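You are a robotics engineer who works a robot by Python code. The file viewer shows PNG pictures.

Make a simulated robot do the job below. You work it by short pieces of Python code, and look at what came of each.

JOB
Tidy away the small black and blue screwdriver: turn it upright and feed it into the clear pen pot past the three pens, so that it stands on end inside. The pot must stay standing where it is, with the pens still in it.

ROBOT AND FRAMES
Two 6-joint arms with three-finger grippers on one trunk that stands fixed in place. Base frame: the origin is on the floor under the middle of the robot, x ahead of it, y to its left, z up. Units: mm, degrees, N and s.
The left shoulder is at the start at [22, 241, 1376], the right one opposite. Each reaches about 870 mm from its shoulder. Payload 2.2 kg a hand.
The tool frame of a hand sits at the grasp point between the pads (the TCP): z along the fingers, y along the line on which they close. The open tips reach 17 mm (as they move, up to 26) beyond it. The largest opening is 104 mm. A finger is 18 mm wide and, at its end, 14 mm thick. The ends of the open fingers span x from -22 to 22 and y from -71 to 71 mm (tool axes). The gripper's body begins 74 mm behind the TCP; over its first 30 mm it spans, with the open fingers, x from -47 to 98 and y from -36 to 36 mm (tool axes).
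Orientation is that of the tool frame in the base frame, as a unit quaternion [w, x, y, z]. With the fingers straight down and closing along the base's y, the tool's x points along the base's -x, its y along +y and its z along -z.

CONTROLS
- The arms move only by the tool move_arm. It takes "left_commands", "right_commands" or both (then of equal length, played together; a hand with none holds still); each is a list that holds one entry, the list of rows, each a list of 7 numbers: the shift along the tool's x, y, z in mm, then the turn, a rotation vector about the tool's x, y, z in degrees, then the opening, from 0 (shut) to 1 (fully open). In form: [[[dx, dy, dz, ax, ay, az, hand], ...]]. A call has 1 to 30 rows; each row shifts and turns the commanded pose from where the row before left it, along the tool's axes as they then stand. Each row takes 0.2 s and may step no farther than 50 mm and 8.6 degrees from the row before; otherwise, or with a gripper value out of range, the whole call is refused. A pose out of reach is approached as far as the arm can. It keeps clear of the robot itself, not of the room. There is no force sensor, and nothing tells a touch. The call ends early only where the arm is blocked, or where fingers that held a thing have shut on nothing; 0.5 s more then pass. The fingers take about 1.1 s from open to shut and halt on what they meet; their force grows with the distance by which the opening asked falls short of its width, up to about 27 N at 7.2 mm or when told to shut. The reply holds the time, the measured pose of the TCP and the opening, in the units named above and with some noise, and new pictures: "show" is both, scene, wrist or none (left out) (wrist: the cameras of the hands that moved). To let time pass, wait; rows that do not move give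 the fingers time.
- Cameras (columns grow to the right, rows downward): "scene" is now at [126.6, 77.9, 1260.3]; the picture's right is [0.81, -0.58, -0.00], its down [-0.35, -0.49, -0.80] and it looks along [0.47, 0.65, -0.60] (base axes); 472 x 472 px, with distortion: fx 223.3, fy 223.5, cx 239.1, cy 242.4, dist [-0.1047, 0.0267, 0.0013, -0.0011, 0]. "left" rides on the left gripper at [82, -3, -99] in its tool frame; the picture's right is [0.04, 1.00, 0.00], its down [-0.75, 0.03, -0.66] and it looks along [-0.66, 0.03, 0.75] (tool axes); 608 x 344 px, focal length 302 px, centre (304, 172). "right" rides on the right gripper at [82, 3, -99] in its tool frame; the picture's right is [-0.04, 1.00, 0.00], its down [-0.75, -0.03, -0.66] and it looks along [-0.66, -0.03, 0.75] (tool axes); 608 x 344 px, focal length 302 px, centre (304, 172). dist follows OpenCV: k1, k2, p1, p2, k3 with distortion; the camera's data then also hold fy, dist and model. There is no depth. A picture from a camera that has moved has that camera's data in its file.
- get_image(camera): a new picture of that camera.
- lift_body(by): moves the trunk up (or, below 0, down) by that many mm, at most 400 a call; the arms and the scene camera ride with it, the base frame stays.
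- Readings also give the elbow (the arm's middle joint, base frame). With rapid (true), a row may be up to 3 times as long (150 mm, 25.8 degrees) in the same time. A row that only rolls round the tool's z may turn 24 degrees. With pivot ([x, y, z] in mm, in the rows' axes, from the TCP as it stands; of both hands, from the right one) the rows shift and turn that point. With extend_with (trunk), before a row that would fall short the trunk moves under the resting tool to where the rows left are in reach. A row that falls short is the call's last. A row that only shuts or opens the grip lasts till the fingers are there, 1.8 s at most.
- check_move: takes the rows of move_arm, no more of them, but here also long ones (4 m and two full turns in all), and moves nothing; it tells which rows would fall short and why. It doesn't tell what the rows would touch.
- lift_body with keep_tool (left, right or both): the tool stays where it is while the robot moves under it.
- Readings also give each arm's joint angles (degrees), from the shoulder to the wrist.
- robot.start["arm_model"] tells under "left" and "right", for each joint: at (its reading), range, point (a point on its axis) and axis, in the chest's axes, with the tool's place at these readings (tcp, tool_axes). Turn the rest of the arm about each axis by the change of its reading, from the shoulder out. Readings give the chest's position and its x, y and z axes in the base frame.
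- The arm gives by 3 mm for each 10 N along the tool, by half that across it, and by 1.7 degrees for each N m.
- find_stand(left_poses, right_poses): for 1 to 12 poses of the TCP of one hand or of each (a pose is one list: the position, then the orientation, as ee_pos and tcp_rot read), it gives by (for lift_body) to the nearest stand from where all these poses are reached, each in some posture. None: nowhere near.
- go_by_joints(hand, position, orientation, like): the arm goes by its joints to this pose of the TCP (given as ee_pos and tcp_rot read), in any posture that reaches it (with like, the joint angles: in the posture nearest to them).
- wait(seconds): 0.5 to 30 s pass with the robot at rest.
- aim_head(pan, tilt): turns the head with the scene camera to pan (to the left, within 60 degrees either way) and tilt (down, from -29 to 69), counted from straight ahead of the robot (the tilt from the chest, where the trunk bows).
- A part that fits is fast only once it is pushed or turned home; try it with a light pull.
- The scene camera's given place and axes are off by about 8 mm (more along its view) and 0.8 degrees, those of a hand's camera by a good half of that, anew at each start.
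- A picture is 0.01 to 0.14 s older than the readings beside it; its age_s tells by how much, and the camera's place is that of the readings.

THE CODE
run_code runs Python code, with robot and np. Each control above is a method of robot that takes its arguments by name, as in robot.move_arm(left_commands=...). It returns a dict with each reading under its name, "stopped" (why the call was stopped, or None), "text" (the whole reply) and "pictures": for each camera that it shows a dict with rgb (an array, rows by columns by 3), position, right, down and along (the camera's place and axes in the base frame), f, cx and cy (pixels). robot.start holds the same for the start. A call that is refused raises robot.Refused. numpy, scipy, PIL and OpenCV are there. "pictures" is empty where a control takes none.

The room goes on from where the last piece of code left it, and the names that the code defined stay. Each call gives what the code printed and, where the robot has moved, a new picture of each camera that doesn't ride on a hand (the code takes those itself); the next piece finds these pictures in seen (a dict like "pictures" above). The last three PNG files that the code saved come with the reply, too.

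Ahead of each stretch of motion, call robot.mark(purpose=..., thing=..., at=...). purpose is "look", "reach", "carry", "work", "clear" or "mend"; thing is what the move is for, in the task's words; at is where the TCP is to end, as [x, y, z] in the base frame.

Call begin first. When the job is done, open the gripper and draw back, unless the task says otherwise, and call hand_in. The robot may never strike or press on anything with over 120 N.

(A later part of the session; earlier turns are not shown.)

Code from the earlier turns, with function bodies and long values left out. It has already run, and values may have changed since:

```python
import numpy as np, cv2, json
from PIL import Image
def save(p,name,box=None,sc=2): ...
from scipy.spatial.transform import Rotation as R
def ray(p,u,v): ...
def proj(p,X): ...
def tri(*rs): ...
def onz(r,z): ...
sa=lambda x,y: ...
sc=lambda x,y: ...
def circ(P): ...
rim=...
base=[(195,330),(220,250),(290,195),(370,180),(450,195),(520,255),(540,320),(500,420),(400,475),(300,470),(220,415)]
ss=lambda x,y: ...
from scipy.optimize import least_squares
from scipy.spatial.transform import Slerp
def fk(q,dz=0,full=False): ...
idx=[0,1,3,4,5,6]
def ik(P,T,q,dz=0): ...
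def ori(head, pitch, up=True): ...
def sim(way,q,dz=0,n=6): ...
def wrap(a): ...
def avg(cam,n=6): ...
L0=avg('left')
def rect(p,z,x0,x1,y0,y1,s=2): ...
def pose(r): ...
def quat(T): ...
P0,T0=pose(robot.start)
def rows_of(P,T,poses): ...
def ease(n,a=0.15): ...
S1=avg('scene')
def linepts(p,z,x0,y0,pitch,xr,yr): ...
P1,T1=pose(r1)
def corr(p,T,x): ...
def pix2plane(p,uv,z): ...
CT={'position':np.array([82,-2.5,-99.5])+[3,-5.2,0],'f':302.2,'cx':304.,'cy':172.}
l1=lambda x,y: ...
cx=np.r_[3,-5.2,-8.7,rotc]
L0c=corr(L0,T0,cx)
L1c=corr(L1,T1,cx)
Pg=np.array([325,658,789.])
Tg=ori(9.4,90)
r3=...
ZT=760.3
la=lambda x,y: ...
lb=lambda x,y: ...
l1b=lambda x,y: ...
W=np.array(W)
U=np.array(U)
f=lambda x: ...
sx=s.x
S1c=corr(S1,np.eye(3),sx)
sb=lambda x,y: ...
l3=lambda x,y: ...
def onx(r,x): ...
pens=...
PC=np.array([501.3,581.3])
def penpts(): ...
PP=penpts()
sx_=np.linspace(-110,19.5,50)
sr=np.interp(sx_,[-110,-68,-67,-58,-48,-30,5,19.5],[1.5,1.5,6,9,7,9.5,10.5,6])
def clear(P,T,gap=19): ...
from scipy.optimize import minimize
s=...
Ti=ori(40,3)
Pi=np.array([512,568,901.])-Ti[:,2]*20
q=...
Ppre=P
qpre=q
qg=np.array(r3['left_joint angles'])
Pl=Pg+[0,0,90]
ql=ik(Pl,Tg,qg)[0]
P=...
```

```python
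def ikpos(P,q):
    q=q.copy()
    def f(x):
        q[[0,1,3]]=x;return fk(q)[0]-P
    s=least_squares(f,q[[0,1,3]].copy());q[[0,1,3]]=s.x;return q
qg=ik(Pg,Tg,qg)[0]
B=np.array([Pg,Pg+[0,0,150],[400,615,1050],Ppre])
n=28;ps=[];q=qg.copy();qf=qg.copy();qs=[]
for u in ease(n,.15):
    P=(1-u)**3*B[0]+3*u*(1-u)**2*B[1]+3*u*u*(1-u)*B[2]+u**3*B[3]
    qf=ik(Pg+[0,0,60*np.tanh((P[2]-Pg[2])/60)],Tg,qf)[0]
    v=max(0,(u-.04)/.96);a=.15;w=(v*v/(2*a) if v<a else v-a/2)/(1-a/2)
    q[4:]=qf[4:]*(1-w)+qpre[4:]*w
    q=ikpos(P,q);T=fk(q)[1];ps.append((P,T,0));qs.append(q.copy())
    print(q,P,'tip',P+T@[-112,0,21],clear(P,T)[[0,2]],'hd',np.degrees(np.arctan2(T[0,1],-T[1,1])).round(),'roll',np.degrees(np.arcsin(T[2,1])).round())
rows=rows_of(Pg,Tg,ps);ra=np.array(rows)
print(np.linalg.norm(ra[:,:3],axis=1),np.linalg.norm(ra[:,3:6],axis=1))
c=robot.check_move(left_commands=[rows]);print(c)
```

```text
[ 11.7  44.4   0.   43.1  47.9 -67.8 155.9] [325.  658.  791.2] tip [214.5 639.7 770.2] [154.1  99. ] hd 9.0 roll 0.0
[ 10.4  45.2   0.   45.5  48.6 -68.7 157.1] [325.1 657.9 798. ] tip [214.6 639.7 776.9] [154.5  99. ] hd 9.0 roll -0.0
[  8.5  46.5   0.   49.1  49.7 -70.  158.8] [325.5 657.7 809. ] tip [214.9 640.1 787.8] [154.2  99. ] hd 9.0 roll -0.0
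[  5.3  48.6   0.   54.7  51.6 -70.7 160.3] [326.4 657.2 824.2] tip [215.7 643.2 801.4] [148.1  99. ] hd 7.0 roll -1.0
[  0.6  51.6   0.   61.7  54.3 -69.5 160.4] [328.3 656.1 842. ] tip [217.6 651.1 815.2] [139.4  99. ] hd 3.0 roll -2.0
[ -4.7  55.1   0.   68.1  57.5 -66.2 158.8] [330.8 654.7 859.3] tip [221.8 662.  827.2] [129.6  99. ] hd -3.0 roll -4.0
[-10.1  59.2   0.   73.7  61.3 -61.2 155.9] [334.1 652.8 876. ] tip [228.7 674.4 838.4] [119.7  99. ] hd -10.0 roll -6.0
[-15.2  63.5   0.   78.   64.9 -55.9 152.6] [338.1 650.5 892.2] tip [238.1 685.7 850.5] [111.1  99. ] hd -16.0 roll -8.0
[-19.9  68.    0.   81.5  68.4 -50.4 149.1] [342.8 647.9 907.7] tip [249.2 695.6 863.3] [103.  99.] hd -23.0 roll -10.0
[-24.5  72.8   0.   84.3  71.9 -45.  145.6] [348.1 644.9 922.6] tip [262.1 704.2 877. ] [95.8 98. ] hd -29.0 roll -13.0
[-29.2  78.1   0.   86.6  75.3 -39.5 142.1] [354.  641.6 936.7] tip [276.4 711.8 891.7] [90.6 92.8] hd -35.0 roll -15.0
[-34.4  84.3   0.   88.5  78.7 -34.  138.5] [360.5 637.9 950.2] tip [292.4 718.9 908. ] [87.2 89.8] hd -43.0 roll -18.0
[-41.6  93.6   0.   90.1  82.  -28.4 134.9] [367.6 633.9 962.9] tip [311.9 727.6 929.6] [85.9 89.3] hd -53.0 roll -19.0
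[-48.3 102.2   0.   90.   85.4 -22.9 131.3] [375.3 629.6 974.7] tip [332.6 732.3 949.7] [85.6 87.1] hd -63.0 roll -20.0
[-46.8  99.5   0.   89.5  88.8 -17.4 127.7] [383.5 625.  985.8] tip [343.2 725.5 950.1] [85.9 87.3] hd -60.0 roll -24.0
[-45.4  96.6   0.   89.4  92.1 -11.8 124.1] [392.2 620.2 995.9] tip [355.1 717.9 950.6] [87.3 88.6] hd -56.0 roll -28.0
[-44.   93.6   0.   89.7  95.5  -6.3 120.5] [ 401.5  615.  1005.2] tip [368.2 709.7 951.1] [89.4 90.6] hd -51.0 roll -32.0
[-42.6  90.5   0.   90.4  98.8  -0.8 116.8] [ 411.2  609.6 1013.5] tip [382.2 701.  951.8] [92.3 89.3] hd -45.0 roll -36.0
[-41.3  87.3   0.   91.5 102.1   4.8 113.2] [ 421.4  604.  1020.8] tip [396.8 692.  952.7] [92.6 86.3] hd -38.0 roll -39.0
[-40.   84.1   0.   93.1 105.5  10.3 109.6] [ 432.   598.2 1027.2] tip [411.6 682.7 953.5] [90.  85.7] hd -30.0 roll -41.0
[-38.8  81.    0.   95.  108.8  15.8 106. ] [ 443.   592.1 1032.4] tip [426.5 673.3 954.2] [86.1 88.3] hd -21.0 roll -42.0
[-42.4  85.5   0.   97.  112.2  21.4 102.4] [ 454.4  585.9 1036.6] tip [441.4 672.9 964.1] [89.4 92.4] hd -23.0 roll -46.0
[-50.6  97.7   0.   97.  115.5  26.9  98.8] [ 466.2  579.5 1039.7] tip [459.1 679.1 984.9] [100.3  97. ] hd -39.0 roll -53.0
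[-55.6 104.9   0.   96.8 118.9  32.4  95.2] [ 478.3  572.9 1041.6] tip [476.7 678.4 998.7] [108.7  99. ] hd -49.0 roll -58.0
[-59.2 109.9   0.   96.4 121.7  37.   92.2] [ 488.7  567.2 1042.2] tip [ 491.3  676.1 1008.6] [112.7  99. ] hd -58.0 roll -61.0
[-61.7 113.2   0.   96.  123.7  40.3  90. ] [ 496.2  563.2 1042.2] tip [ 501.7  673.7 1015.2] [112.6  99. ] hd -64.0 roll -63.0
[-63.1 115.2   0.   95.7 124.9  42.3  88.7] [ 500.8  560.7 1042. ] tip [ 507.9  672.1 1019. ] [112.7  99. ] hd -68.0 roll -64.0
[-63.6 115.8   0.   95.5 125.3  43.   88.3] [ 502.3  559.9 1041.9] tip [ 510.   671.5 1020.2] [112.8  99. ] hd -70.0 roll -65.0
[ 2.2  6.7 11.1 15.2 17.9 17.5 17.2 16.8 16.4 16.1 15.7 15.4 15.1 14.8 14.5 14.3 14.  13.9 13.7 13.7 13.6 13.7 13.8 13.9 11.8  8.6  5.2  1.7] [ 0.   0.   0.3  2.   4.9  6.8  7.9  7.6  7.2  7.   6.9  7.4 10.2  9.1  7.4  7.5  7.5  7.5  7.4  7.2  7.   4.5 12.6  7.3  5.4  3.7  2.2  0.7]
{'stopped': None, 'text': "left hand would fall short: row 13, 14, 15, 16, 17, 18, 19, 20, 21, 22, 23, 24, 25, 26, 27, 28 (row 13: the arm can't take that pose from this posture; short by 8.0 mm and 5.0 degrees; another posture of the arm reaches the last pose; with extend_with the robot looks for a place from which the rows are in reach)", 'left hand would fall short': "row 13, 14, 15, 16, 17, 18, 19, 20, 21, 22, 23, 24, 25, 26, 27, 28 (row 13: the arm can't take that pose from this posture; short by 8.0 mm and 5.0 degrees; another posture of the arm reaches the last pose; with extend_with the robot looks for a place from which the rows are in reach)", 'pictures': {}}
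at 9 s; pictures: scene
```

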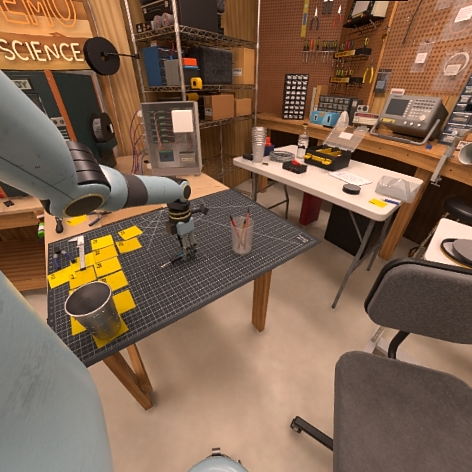

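```python
from scipy.special import comb
def bez(C,u):
    n=len(C)-1;return sum(comb(n,i)*u**i*(1-u)**(n-i)*C[i] for i in range(n+1))
B=np.array([Pg,Pg+[0,0,150],[410,600,1045],Ppre]);sl=Slerp([0,1],R.from_matrix([Tg,Ti]))
us=np.linspace(0,1,17)[1:-1]
def wfun(u,a=.25):
    return (u*u/(2*a) if u<a else u-a/2)/(1-a/2)
q1=qg+(ik(Pg+[0,0,10],Tg,qg)[0]-qg)*6
def ctrl(x):
    C=np.zeros((4,7));C[:,idx]=x.reshape(4,6);return np.r_[[qg],[q1],C,[qpre]]
def f(x):
    C=ctrl(x);o=[]
    for u in us:
        P,T=fk(bez(C,u));o+=[(P-bez(B,u))*.5,np.degrees(R.from_matrix(T@sl(wfun(u)).as_matrix().T).as_rotvec())*.7]
    return np.r_[np.concatenate(o),np.diff(C,2,axis=0).ravel()*1.0]
x0=np.array([q1+(qpre-q1)*k/5 for k in range(1,5)])[:,idx].ravel()
s=least_squares(f,x0,max_nfev=25);C=ctrl(s.x)
ps=[]
for u in ease(28,.15):
    q=bez(C,u);P,T=fk(q);ps.append((P,T,0))
    print(q,P,'tip',P+T@[-112,0,21],clear(P,T)[[0,2]],'hd',np.degrees(np.arctan2(T[0,1],-T[1,1])).round(),'roll',np.degrees(np.arcsin(T[2,1])).round())
rows=rows_of(Pg,Tg,ps);ra=np.array(rows)
print(np.linalg.norm(ra[:,:3],axis=1),np.linalg.norm(ra[:,3:6],axis=1))
c=robot.check_move(left_commands=[rows+[[-70,0,0,0,0,0,0]]*2]);print(c['text'])
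```

```text
[ 11.8  44.4   0.   42.9  47.9 -67.7 155.8] [325.  658.1 790.8] tip [214.5 639.8 769.8] [154.1  99. ] hd 9.0 roll -0.0
[ 10.7  45.1   0.   44.8  48.5 -68.3 156.8] [325.1 658.7 796.4] tip [214.7 640.3 775.1] [154.7  99. ] hd 9.0 roll -0.0
[  9.   46.3   0.   47.8  49.8 -69.1 158.4] [325.4 660.2 806. ] tip [215.1 641.6 784. ] [156.2  99. ] hd 10.0 roll -0.0
[  6.5  48.3   0.   51.9  52.1 -69.6 160.6] [326.  662.9 819.9] tip [216.2 643.8 796.1] [152.5  99. ] hd 10.0 roll -0.0
[  3.3  51.    0.   56.4  55.4 -69.3 163.1] [327.5 666.1 837.1] tip [218.4 646.7 810.2] [147.5  99. ] hd 10.0 roll -0.0
[  0.1  53.9   0.   60.6  59.1 -68.1 165.3] [329.9 668.6 854.2] tip [221.9 649.  823.5] [141.1  99. ] hd 10.0 roll 0.0
[ -3.2  56.9   0.   64.5  63.1 -66.  167.2] [333.6 669.4 870.8] tip [226.9 650.  835.8] [133.4  99. ] hd 10.0 roll 0.0
[ -6.5  60.    0.   68.   67.4 -63.2 168.8] [338.8 668.2 886.4] tip [233.7 649.3 846.7] [124.9  99. ] hd 10.0 roll 1.0
[ -9.8  63.    0.   71.1  71.8 -59.6 169.8] [345.5 664.7 900.9] tip [242.3 646.6 856. ] [115.  99.] hd 9.0 roll 2.0
[-13.   65.9   0.   73.8  76.3 -55.5 170.4] [353.7 659.1 913.9] tip [253.  641.7 863.5] [102.9  90.4] hd 8.0 roll 3.0
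[-16.   68.5   0.   76.3  80.8 -50.8 170.3] [363.3 651.6 925.4] tip [265.5 634.9 869.3] [90.1 77.2] hd 7.0 roll 4.0
[-18.8  70.7   0.   78.5  85.2 -45.6 169.7] [374.  642.8 935.6] tip [280.  626.6 873.3] [77.4 65. ] hd 6.0 roll 6.0
[-21.3  72.5   0.   80.4  89.5 -40.  168.4] [385.6 633.3 944.7] tip [296.2 617.5 875.9] [66.1 55.8] hd 5.0 roll 7.0
[-23.5  73.8   0.   82.2  93.6 -34.1 166.5] [397.8 623.8 953.2] tip [314.1 608.1 877.5] [56.8 52.1] hd 4.0 roll 8.0
[-25.2  74.5   0.   83.8  97.5 -27.9 163.8] [410.3 615.  961.4] tip [333.4 599.3 878.7] [50.  52.5] hd 3.0 roll 8.0
[-26.5  74.5   0.   85.2 101.2 -21.5 160.4] [422.5 607.7 969.7] tip [354.  591.9 880. ] [46.4 50.3] hd 2.0 roll 9.0
[-27.3  73.7   0.   86.5 104.7 -14.9 156.3] [434.2 602.2 978.4] tip [375.4 586.7 882.1] [41.7 47.9] hd 2.0 roll 8.0
[-27.6  72.3   0.   87.8 108.   -8.3 151.4] [444.9 598.8 987.7] tip [397.1 584.1 885.3] [34.4 52. ] hd 2.0 roll 7.0
[-27.2  70.    0.   89.  110.9  -1.5 145.8] [454.2 597.6 997.5] tip [418.4 584.3 890.1] [28.5 61.4] hd 3.0 roll 6.0
[-26.1  66.8   0.   90.1 113.7   5.2 139.4] [ 461.8  597.9 1007.3] tip [438.3 587.2 896.3] [19.5 73.3] hd 6.0 roll 4.0
[-24.4  62.9   0.   91.2 116.2  11.8 132.4] [ 467.8  598.9 1016.6] tip [456.1 591.9 903.5] [ 5.9 85.9] hd 10.0 roll 3.0
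[-22.   58.1   0.   92.2 118.4  18.4 124.6] [ 472.5  599.4 1024.9] tip [471.2 597.  911. ] [ 9.5 96.9] hd 15.0 roll 1.0
[-18.8  52.5   0.   93.2 120.5  24.9 116.2] [ 476.9  597.6 1031.4] tip [483.5 600.  917.7] [23.2 99. ] hd 21.0 roll -0.0
[-14.9  46.2   0.   94.2 122.3  31.3 107.2] [ 482.2  591.4 1036. ] tip [493.7 598.3 922.9] [33.9 99. ] hd 27.0 roll -0.0
[-11.   40.3   0.   94.8 123.7  36.4  99.1] [ 488.9  581.4 1038.7] tip [501.8 590.7 925.8] [41. 99.] hd 33.0 roll -0.0
[ -7.9  35.9   0.   95.3 124.6  40.1  93.2] [ 495.5  570.8 1040.3] tip [508.1 580.7 927.5] [39.3 99. ] hd 37.0 roll -0.0
[ -6.   33.1   0.   95.5 125.1  42.2  89.5] [ 500.5  562.8 1041.4] tip [512.4 572.7 928.5] [40.7 99. ] hd 39.0 roll -0.0
[ -5.3  32.1   0.   95.5 125.3  43.   88.3] [ 502.3  559.9 1041.9] tip [513.9 569.6 928.9] [41.3 99. ] hd 40.0 roll -0.0
[ 1.8  5.6  9.7 14.2 17.5 17.4 17.  16.5 16.3 16.4 16.7 17.2 17.6 17.6 17.3 16.6 15.6 14.5 13.5 12.5 11.2  9.5  8.1  9.4 12.3 12.6  9.4  3.5] [0.  0.1 0.4 1.  1.6 2.  2.3 2.6 3.  3.3 3.6 4.  4.4 4.7 5.1 5.5 5.9 6.4 6.8 7.2 7.5 7.6 7.6 7.4 5.9 4.  2.3 0.7]
every row is in reach
at 9 s; pictures: scene
```

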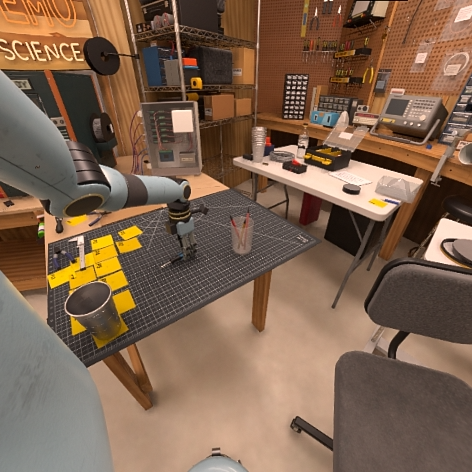

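```python
Ppre=Pi+Ti[:,0]*146;qpre=ik(Ppre,Ti,qpre)[0]
B=np.array([Pg,Pg+[0,0,170],[400,600,1100],Ppre])
def f(x):
    C=ctrl(x);o=[]
    for u in us:
        q=bez(C,u);P,T=fk(q);tip=P+T@[-112,0,21]
        d=np.linalg.norm(PP[:,:3]-tip,axis=1).min()
        o+=[(P-bez(B,u))*.4,np.degrees(R.from_matrix(T@sl(wfun(u)).as_matrix().T).as_rotvec())*.6,[max(0,44-d)*2,max(0,q[6]-163)*4,max(0,q[1]-68)*1.5]]
    return np.r_[np.concatenate(o),np.diff(C,2,axis=0).ravel()*1.0]
s=least_squares(f,s.x,max_nfev=25);C=ctrl(s.x)
ps=[]
for u in ease(28,.15):
    q=bez(C,u);P,T=fk(q);ps.append((P,T,0))
    print(q,P,'tip',P+T@[-112,0,21],clear(P,T)[[0,2]],'hd',np.degrees(np.arctan2(T[0,1],-T[1,1])).round(),'roll',np.degrees(np.arcsin(T[2,1])).round())
rows=rows_of(Pg,Tg,ps);ra=np.array(rows)
print(np.linalg.norm(ra[:,:3],axis=1),np.linalg.norm(ra[:,3:6],axis=1))
c=robot.check_move(left_commands=[rows+[[-73,0,0,0,0,0,0]]*2]);print(c['text'])
```

```text
[ 11.8  44.4   0.   42.9  47.9 -67.7 155.8] [325.  658.1 790.8] tip [214.5 639.8 769.8] [154.1  99. ] hd 9.0 roll -0.0
[ 10.8  45.1   0.   44.7  48.5 -68.3 156.7] [325.  658.8 796.4] tip [214.6 640.5 775.2] [154.8  99. ] hd 9.0 roll -0.0
[  9.1  46.4   0.   47.7  49.9 -69.2 158.1] [324.9 660.7 806.1] tip [214.6 642.2 784.2] [156.7  99. ] hd 9.0 roll -0.0
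[  6.6  48.4   0.   51.6  52.3 -69.8 159.9] [325.  664.  820.4] tip [215.  645.7 796.9] [153.8  99. ] hd 9.0 roll -0.0
[  3.6  51.2   0.   55.8  55.9 -69.6 161.6] [325.8 668.3 838.2] tip [216.3 650.4 811.8] [149.5  99. ] hd 9.0 roll 0.0
[  0.4  54.3   0.   59.7  60.  -68.6 162.9] [327.9 671.6 856.2] tip [219.3 654.5 826.2] [143.4  99. ] hd 9.0 roll 0.0
[ -2.7  57.4   0.   63.3  64.6 -66.7 163.8] [332. 673. 874.] tip [224.5 657.1 839.6] [135.5  99. ] hd 8.0 roll 1.0
[ -5.9  60.6   0.   66.6  69.5 -64.1 164.4] [338.2 671.9 891.3] tip [232.2 657.4 851.9] [126.2  99. ] hd 7.0 roll 2.0
[ -9.   63.7   0.   69.7  74.7 -60.7 164.6] [346.6 667.8 907.6] tip [242.6 654.7 862.8] [114.3  99. ] hd 6.0 roll 3.0
[-12.   66.7   0.   72.5  79.9 -56.7 164.4] [357.  660.8 922.7] tip [255.6 648.9 872. ] [100.2  87.9] hd 5.0 roll 4.0
[-14.9  69.4   0.   75.1  85.2 -52.2 163.9] [369.1 651.2 936.6] tip [271.1 640.1 879.5] [85.7 73.7] hd 3.0 roll 5.0
[-17.5  71.7   0.   77.6  90.4 -47.1 162.8] [382.5 639.6 949.3] tip [288.8 628.7 885.4] [72.6 62.7] hd 2.0 roll 7.0
[-19.9  73.6   0.   79.9  95.5 -41.5 161.4] [396.8 626.8 961. ] tip [308.3 615.6 890.2] [62.8 58.9] hd 1.0 roll 8.0
[-21.9  74.9   0.   82.1 100.3 -35.5 159.4] [411.5 613.9 972.1] tip [329.3 601.6 894.1] [56.6 60.5] hd -0.0 roll 9.0
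[-23.6  75.7   0.   84.2 104.9 -29.2 156.9] [426.1 601.8 982.8] tip [351.5 588.1 897.8] [54.6 58.9] hd -1.0 roll 10.0
[-24.8  75.8   0.   86.2 109.2 -22.7 153.9] [440.2 591.6 993.6] tip [374.5 576.1 901.7] [52.8 62.1] hd -2.0 roll 11.0
[-25.5  75.2   0.   88.1 113.  -15.9 150.2] [ 453.2  583.9 1004.4] tip [397.8 566.9 906.3] [48.2 71.9] hd -1.0 roll 11.0
[-25.8  73.9   0.   89.8 116.5  -9.  145.9] [ 464.8  579.4 1015.5] tip [420.7 561.3 911.9] [48.1 80.6] hd -0.0 roll 10.0
[-25.4  71.7   0.   91.4 119.5  -2.  141. ] [ 474.4  577.9 1026.5] tip [442.6 559.9 918.5] [40.5 90.9] hd 1.0 roll 9.0
[-24.4  68.7   0.   92.9 122.    5.  135.4] [ 481.8  579.3 1036.9] tip [462.4 562.7 925.8] [36.6 99. ] hd 4.0 roll 8.0
[-22.8  64.8   0.   94.2 124.   11.9 129. ] [ 486.8  582.4 1046.1] tip [479.2 569.  933.2] [37.6 99. ] hd 8.0 roll 6.0
[-20.5  60.    0.   95.2 125.6  18.8 121.9] [ 489.6  586.  1053.2] tip [492.3 577.2 939.6] [46.8 99. ] hd 14.0 roll 5.0
[-17.6  54.4   0.   96.  126.6  25.4 114.1] [ 491.   588.  1057.1] tip [501.4 584.8 943.7] [52.6 99. ] hd 20.0 roll 3.0
[-14.   47.8   0.   96.5 127.   31.9 105.6] [ 492.4  585.9 1057.3] tip [507.  588.5 944.3] [48.5 99. ] hd 27.0 roll 2.0
[-10.5  41.6   0.   96.7 127.1  37.2  97.9] [ 495.   579.  1054.5] tip [510.1 585.7 941.7] [45.2 99. ] hd 33.0 roll 1.0
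[ -7.7  36.8   0.   96.6 126.9  40.8  92.1] [ 498.4  570.1 1051.1] tip [512.1 578.9 938.3] [43.7 99. ] hd 37.0 roll 1.0
[ -6.   33.8   0.   96.5 126.7  42.9  88.5] [ 501.4  562.8 1048.7] tip [513.6 572.4 935.8] [44.2 99. ] hd 39.0 roll 0.0
[ -5.4  32.7   0.   96.5 126.6  43.6  87.3] [ 502.6  560.1 1047.8] tip [514.1 569.8 934.9] [44.8 99. ] hd 40.0 roll -0.0
[ 1.8  5.6  9.9 14.7 18.3 18.5 18.4 18.4 18.8 19.7 20.8 21.8 22.5 22.5 21.8 20.4 18.6 16.6 14.7 12.9 10.9  8.4  4.7  2.5  7.9 10.1  8.2  3.1] [0.  0.1 0.4 0.8 1.5 2.  2.5 2.9 3.3 3.7 4.1 4.4 4.8 5.1 5.4 5.7 6.1 6.5 6.8 7.2 7.5 7.7 7.8 7.7 6.2 4.2 2.4 0.8]
every row is in reach
at 9 s; pictures: scene
```

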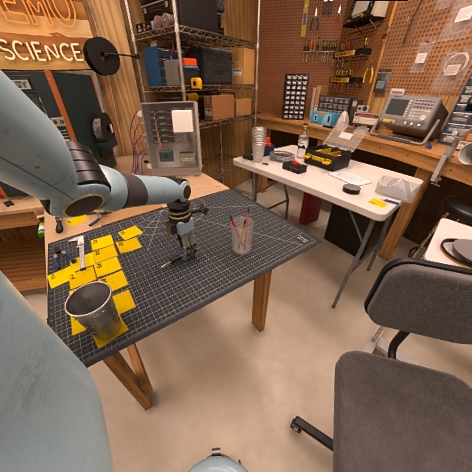

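```python
robot.mark(purpose="carry",thing="small black and blue screwdriver",at=Ppre.round().tolist())
r=robot.move_arm(left_commands=[rows]);print(r['stopped'],r['text'])
r4=r;L4=avg('left');S4=avg('scene');P4,T4=pose(r4);L4c=corr(L4,T4,cx);S4c=corr(S4,np.eye(3),sx)
def overlay(p,name,box,sc,extra=()):
    im=np.array(Image.fromarray(p['rgb']).crop(box).resize(((box[2]-box[0])*sc,(box[3]-box[1])*sc),Image.BICUBIC))
    def pt(X,c,r=3):
        for uv in proj(p,X):cv2.circle(im,tuple(((uv-box[:2])*sc).round().astype(int).tolist()),r,c,1)
    a=np.linspace(0,2*np.pi,25);pt(np.c_[PC[0]+37*np.cos(a),PC[1]+37*np.sin(a),0*a+870],(0,255,0),2)
    for a_,b_ in pens.values():pt([a_,b_],(0,255,255))
    if len(extra):pt(extra,(255,0,255),4)
    Image.fromarray(im).save(name)
ex=[P4+T4@[-112,0,21],P4+T4@[18.3,0,19]]
overlay(L4c,'a.png',(180,60,460,344),4,ex);overlay(S4c,'b.png',(170,130,290,270),8,ex)
```

```text
None time: 15.7
left_ee_pos: [501.3, 560.4, 1051.4]
left_tcp_rot: [-0.234, 0.682, 0.249, 0.647]
left_finger_gap: 19.1
left_joint angles: [-5.8, 33.4, 0.0, 97.3, 127.3, 44.1, 87.3]
left_elbow: [18.3, 429.7, 1086.9]
right_ee_pos: [627.4, -240.9, 985.7]
right_tcp_rot: [-0.001, 0.0, 1.0, -0.001]
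right_finger_gap: 104.0
right_joint angles: [52.0, 0.0, 0.0, 46.1, 0.0, -97.7, 0.0]
right_elbow: [306.7, -244.1, 1186.6]
left joints allow a turn about the tool's z of: [260.0, -80.0]
trunk travel left (down, up): [-568.0, 174.0]
chest position: [2.6, 0.2, 1376.6]
chest axes: [[1.0, 0.0, -0.0081], [0.0, 1.0, -0.0001], [0.0081, 0.0001, 1.0]]
head pan, tilt: [54.4, 36.7]
at 16 s; pictures: scene, a.png, b.png
```

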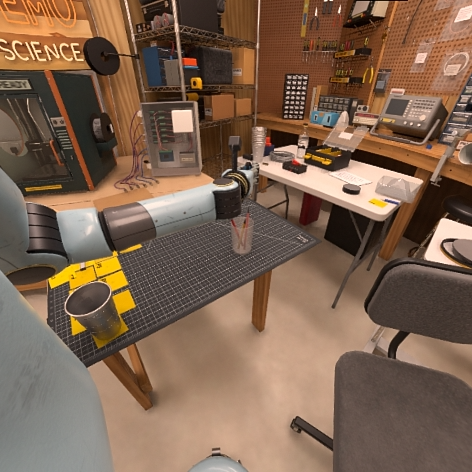

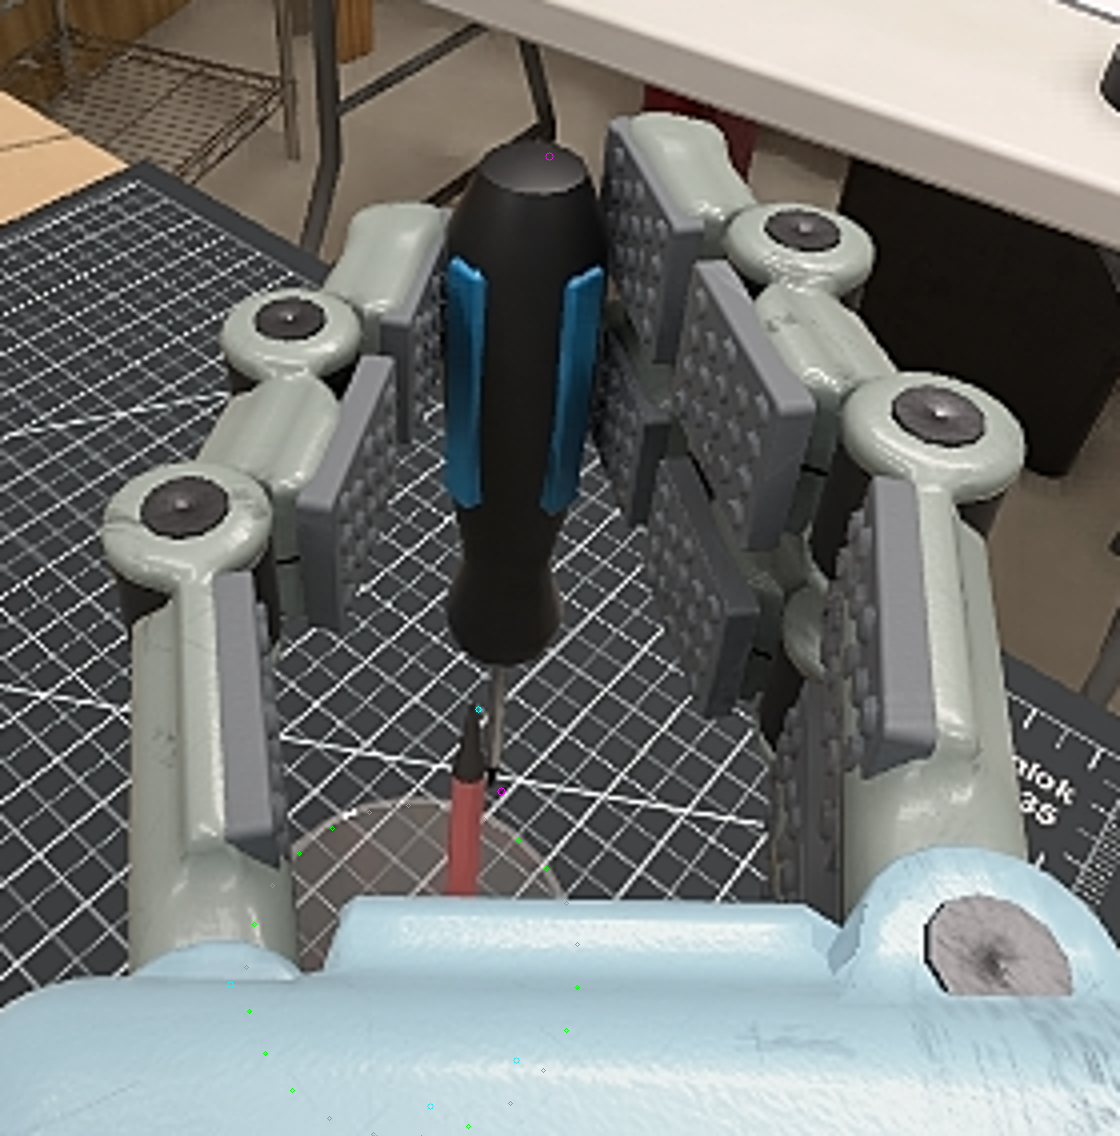

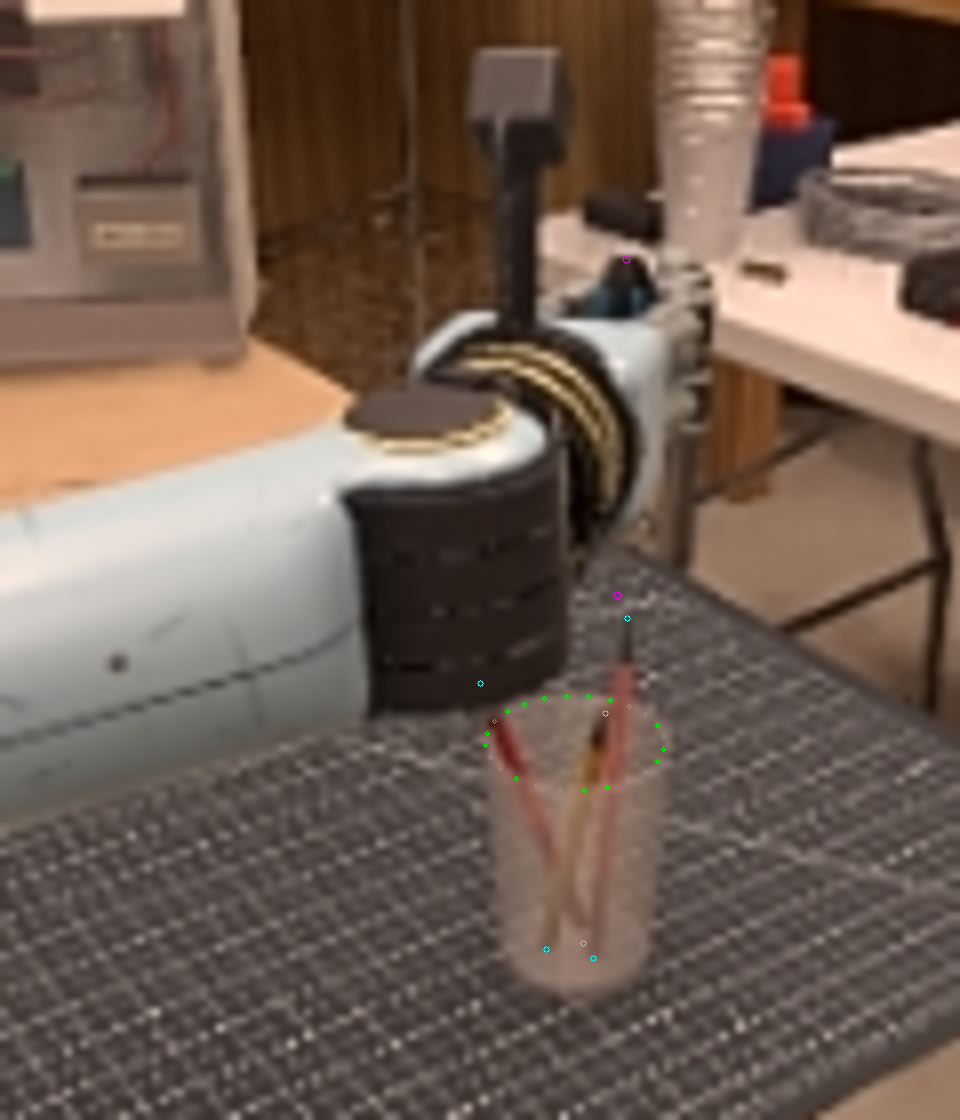

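```python
def mk(x):return np.array([x[0],x[1],899])-Ti[:,2]*20
s_=minimize(lambda x:-min(clear(mk(x)+Ti[:,0]*k,Ti).min() for k in(0,15,30,45)),[511,566],method='Nelder-Mead',options=dict(initial_simplex=[[511,566],[513,566],[511,564]]))
Pi=mk(s_.x);print(s_.x,Pi,clear(Pi,Ti))
Pm=Pi+Ti[:,0]*42
sl=Slerp([0,1],R.from_matrix([T4,Ti]))
ps=[(P4+(Pm-P4)*u,sl(min(u,1)).as_matrix(),0) for u in ease(11,.3)]
print([clear(p,t).min().round(1) for p,t,g in ps])
robot.mark(purpose="carry",thing="small black and blue screwdriver",at=Pi.round().tolist())
r=robot.move_arm(left_commands=[rows_of(P4,T4,ps)]);print(Pm,r['stopped'],r['text'][:230])
r5=r;L5=avg('left');S5=avg('scene');P5,T5=pose(r5);L5c=corr(L5,T5,cx);S5c=corr(S5,np.eye(3),sx)
ex=[P5+T5@[-112,0,21],P5+T5@[18.3,0,19]]
overlay(L5c,'a.png',(180,60,460,344),4,ex);overlay(S5c,'b.png',(170,150,290,280),8,ex)
```

```text
[510.5 565.7] [495.2 552.8 900. ] [6.4 7.  6.4]
[np.float64(45.4), np.float64(41.0), np.float64(35.0), np.float64(28.6), np.float64(23.1), np.float64(19.7), np.float64(16.3), np.float64(14.6), np.float64(13.5), np.float64(13.2), np.float64(12.8)]
[496.9 554.2 942. ] None time: 18.2
left_ee_pos: [499.1, 556.4, 940.3]
left_tcp_rot: [-0.238, 0.682, 0.247, 0.646]
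left_finger_gap: 19.1
left_joint angles: [-1.7, 23.4, 0.0, 75.9, 98.1, 35.8, 111.5]
left_elbow: [40.4, 375.5, 1059.7]
right_ee_pos: [627.4,
at 18 s; pictures: scene, a.png, b.png
```

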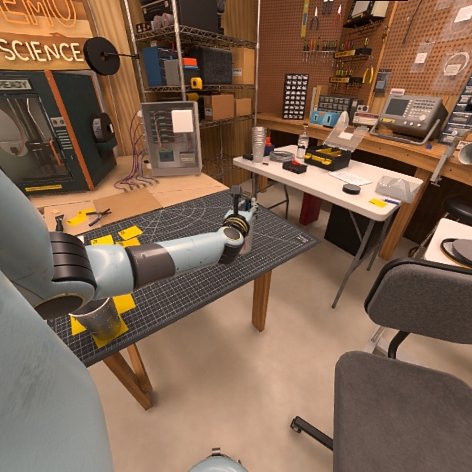

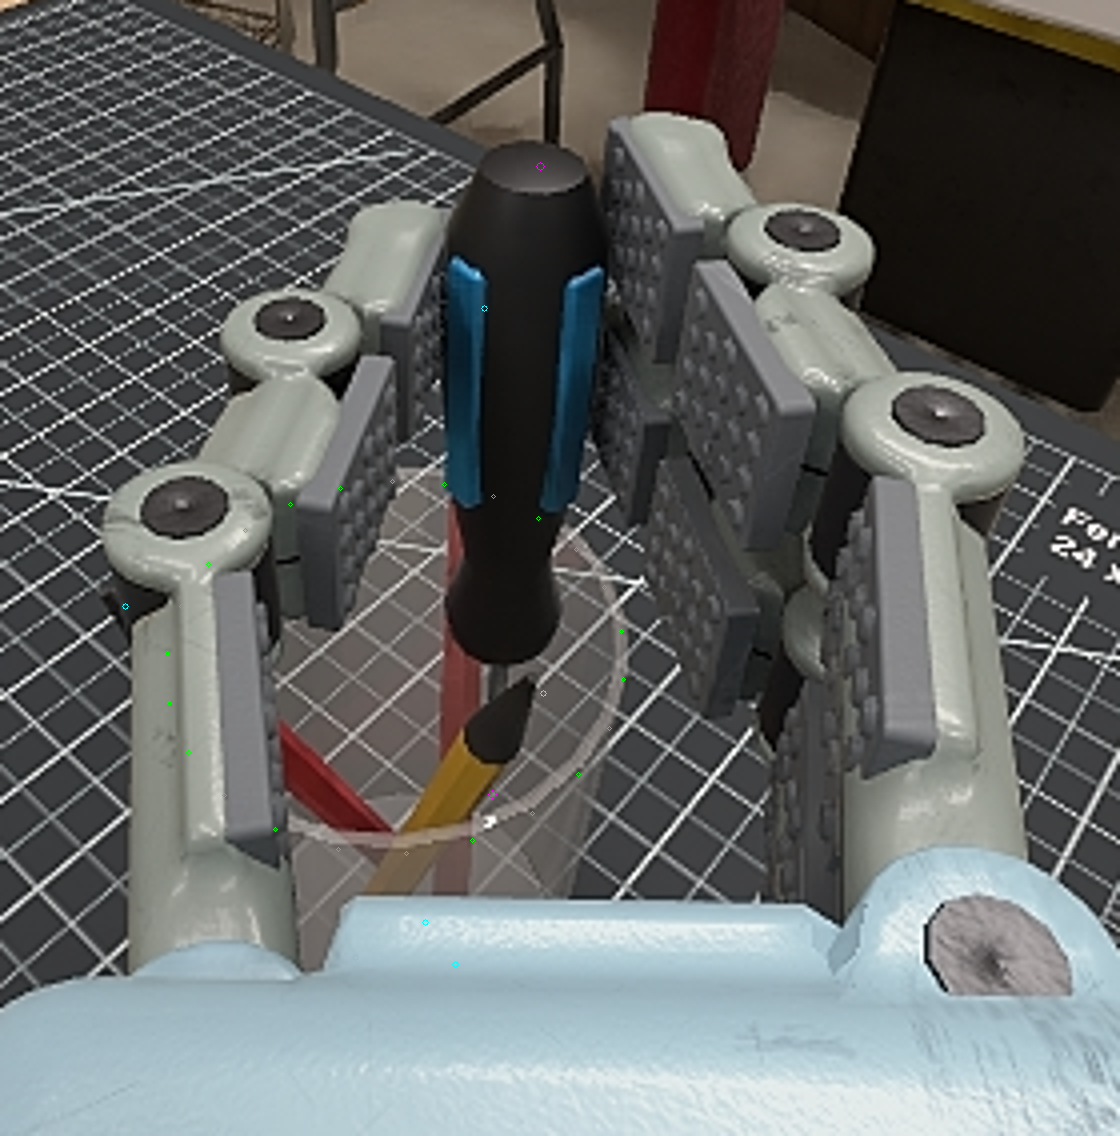

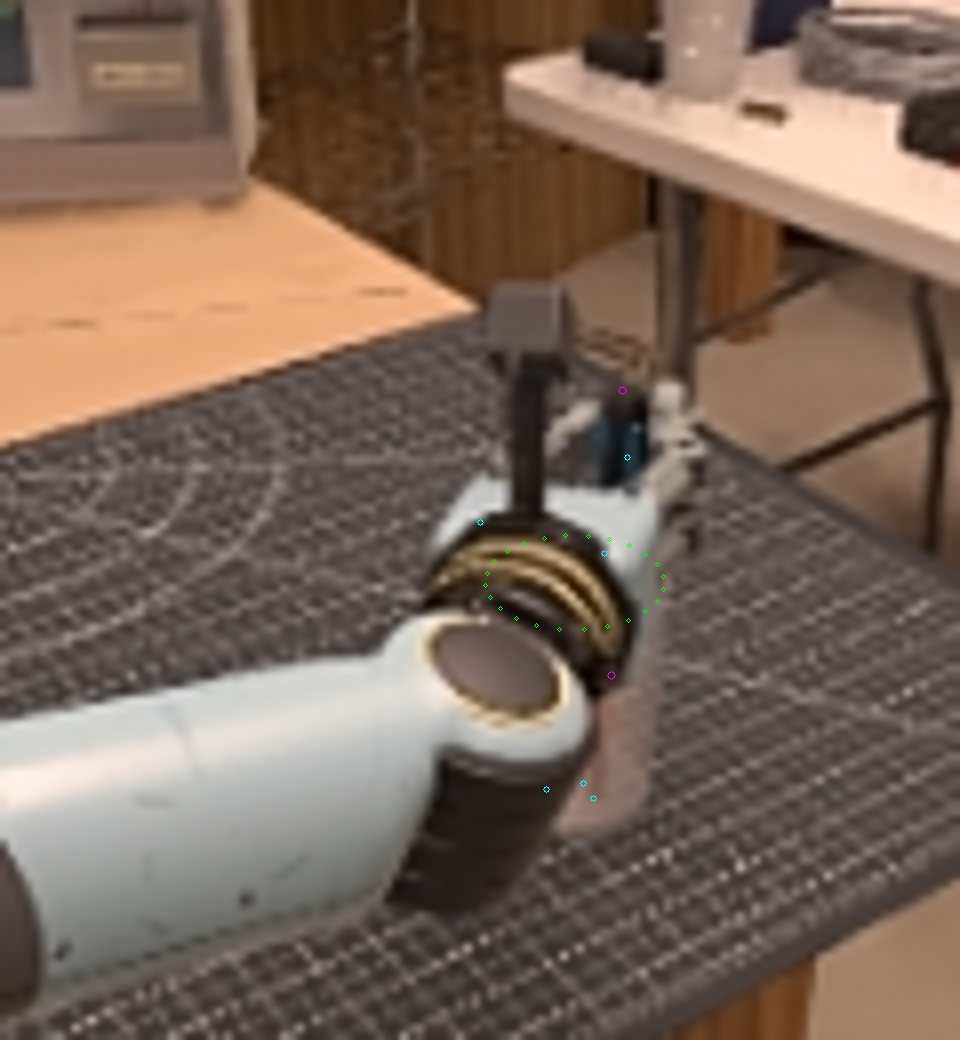

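```python
l5=lambda x,y:ray(L5c,180+x/4,60+y/4)
rim5=[(410,470),(440,473),(570,535),(605,585),(622,660),(605,735),(555,790),(490,822),(420,838),(350,838),(290,822)]
for z in(866,870,874,878):print(z,circ([onz(l5(*q),z) for q in rim5])[:2],circ([onz(la(*q),z) for q in rim])[:2])
print('yel',tri(l5(532,678),la(222,815),sb(410,385)),'red',tri(l5(108,592),la(652,665),sb(163,322)))
print('pink',tri(ray(L4c,180+476/4,60+703/4),la(555,1090),sb(458,190)))
Pcam=L5c['position']-T5@CT['position'];print(Pcam,P5)
```

```text
866 (array([505.1, 584.9]), np.float64(38.26955402768053)) (array([504.5, 582. ]), np.float64(37.570680334174476))
870 (array([502.9, 582.8]), np.float64(37.338298808503346)) (array([501.1, 580.8]), np.float64(36.937377673670646))
874 (array([500.7, 580.6]), np.float64(36.40704358933373)) (array([497.7, 579.6]), np.float64(36.304075013177695))
878 (array([498.5, 578.5]), np.float64(35.47578837015096)) (array([494.3, 578.4]), np.float64(35.67077235267498))
yel (array([488.5, 544.5, 906.1]), [1.351874359239019, 1.1084210148603393, 0.3186037429789912]) red (array([463.1, 594.3, 905.2]), [1.80426376993653, 1.2888969269790866, 1.3040288455833595])
pink (array([540.4, 597.7, 908.4]), [0.5622337950307815, 1.4840412592042076, 1.0668813199913791])
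[499.  557.6 939.8] [499.1 556.4 940.3]
at 18 s; pictures: none, as the robot has not moved
```

```python
d=np.array([-2.3,-2.8,-41.])
ps=[(P5+d*u,T5,0) for u in ease(7,.35)]
robot.mark(purpose="carry",thing="small black and blue screwdriver",at=(P5+d).round().tolist())
r=robot.move_arm(left_commands=[rows_of(P5,T5,ps)]);print(P5+d,r['stopped'],r['text'][:230])
r6=r;L6=avg('left');S6=avg('scene');P6,T6=pose(r6);L6c=corr(L6,T6,cx);S6c=corr(S6,np.eye(3),sx)
ex=[P6+T6@[-112,0,21],P6+T6@[18.3,0,19]]
overlay(L6c,'a.png',(160,40,460,320),4,ex)
```

```text
[496.8 553.6 899.3] None time: 19.9
left_ee_pos: [495.8, 552.2, 899.8]
left_tcp_rot: [-0.238, 0.682, 0.247, 0.646]
left_finger_gap: 19.1
left_joint angles: [0.7, 20.5, 0.0, 66.4, 84.8, 35.7, 124.1]
left_elbow: [54.0, 360.9, 1051.4]
right_ee_pos: [627.4, -
at 20 s; pictures: scene, a.png
```

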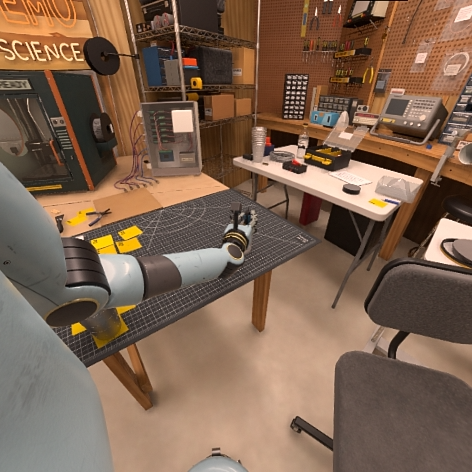

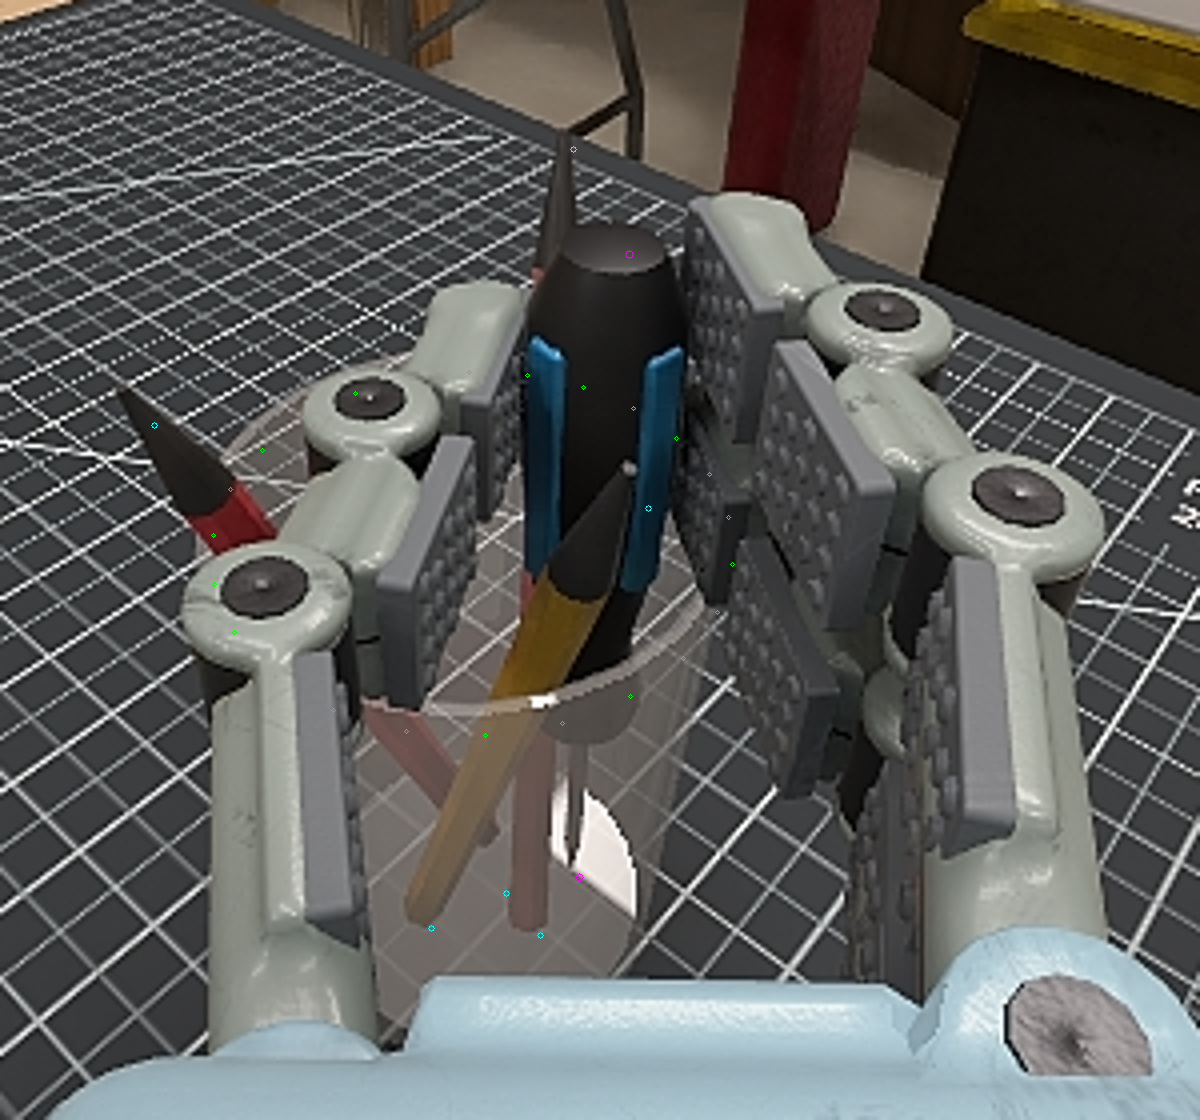

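```python
robot.mark(purpose="clear",thing="small black and blue screwdriver",at=P6.round().tolist())
r=robot.move_arm(left_commands=[[[0,0,0,0,0,0,g] for g in(0.16,0.20,0.24,0.28)]]);print(r['stopped'],r['text'][:230])
r7=r;L7=avg('left');P7,T7=pose(r7);L7c=corr(L7,T7,cx)
overlay(L7c,'a.png',(160,40,460,320),4)
```

```text
None time: 21.5
left_ee_pos: [495.8, 552.2, 899.6]
left_tcp_rot: [-0.238, 0.682, 0.247, 0.646]
left_finger_gap: 29.2
left_joint angles: [0.7, 20.5, 0.0, 66.4, 85.0, 35.7, 123.9]
left_elbow: [53.1, 360.1, 1054.0]
right_ee_pos: [627.3, -
at 22 s; pictures: scene, a.png
```

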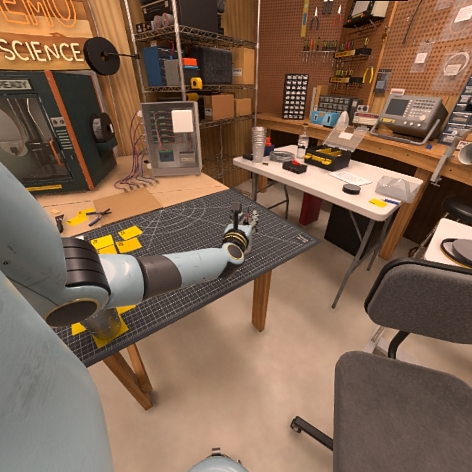

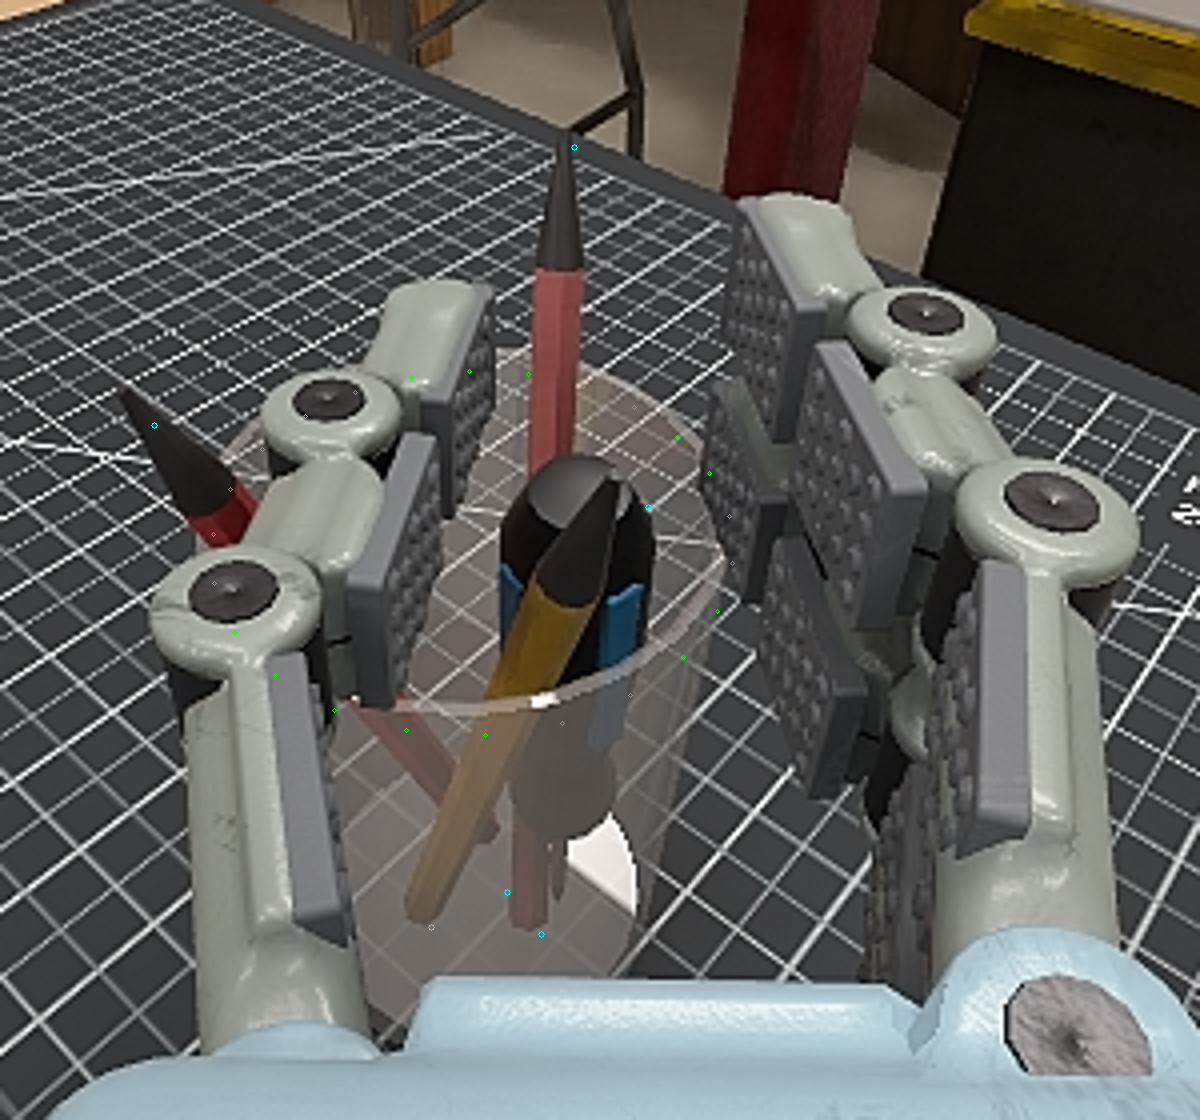

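```python
back=-np.array([np.cos(np.radians(40)),np.sin(np.radians(40)),0])
ps=[]
for u in ease(13,.3):
    w=max(0,(u-.3)/.7)
    ps.append((P7+[0,0,185*u]+back*35*w*w*(3-2*w),T7,min(1.,0.28+0.72*w)))
rows=rows_of(P7,T7,ps)
c=robot.check_move(left_commands=[rows]);print(c['text'])
if 'every row' in c['text']:
    robot.mark(purpose="clear",thing="clear pen pot",at=ps[-1][0].round().tolist())
    r=robot.move_arm(left_commands=[rows]);print(r['stopped'],r['text'][:230])
    S8=avg('scene');L8=avg('left')
    save(np.hstack([S1['rgb'][195:265,218:268],S8['rgb'][195:265,218:268]]),'a.png',None,13)
    save(L8,'b.png')
```

```text
every row is in reach
None time: 24.5
left_ee_pos: [468.2, 530.1, 1084.4]
left_tcp_rot: [-0.239, 0.682, 0.249, 0.644]
left_finger_gap: 102.2
left_joint angles: [-12.0, 35.7, 0.0, 110.6, 132.3, 52.7, 81.7]
left_elbow: [-9.7, 441.6, 1095.8]
right_ee_pos: [627
at 25 s; pictures: scene, a.png, b.png
```

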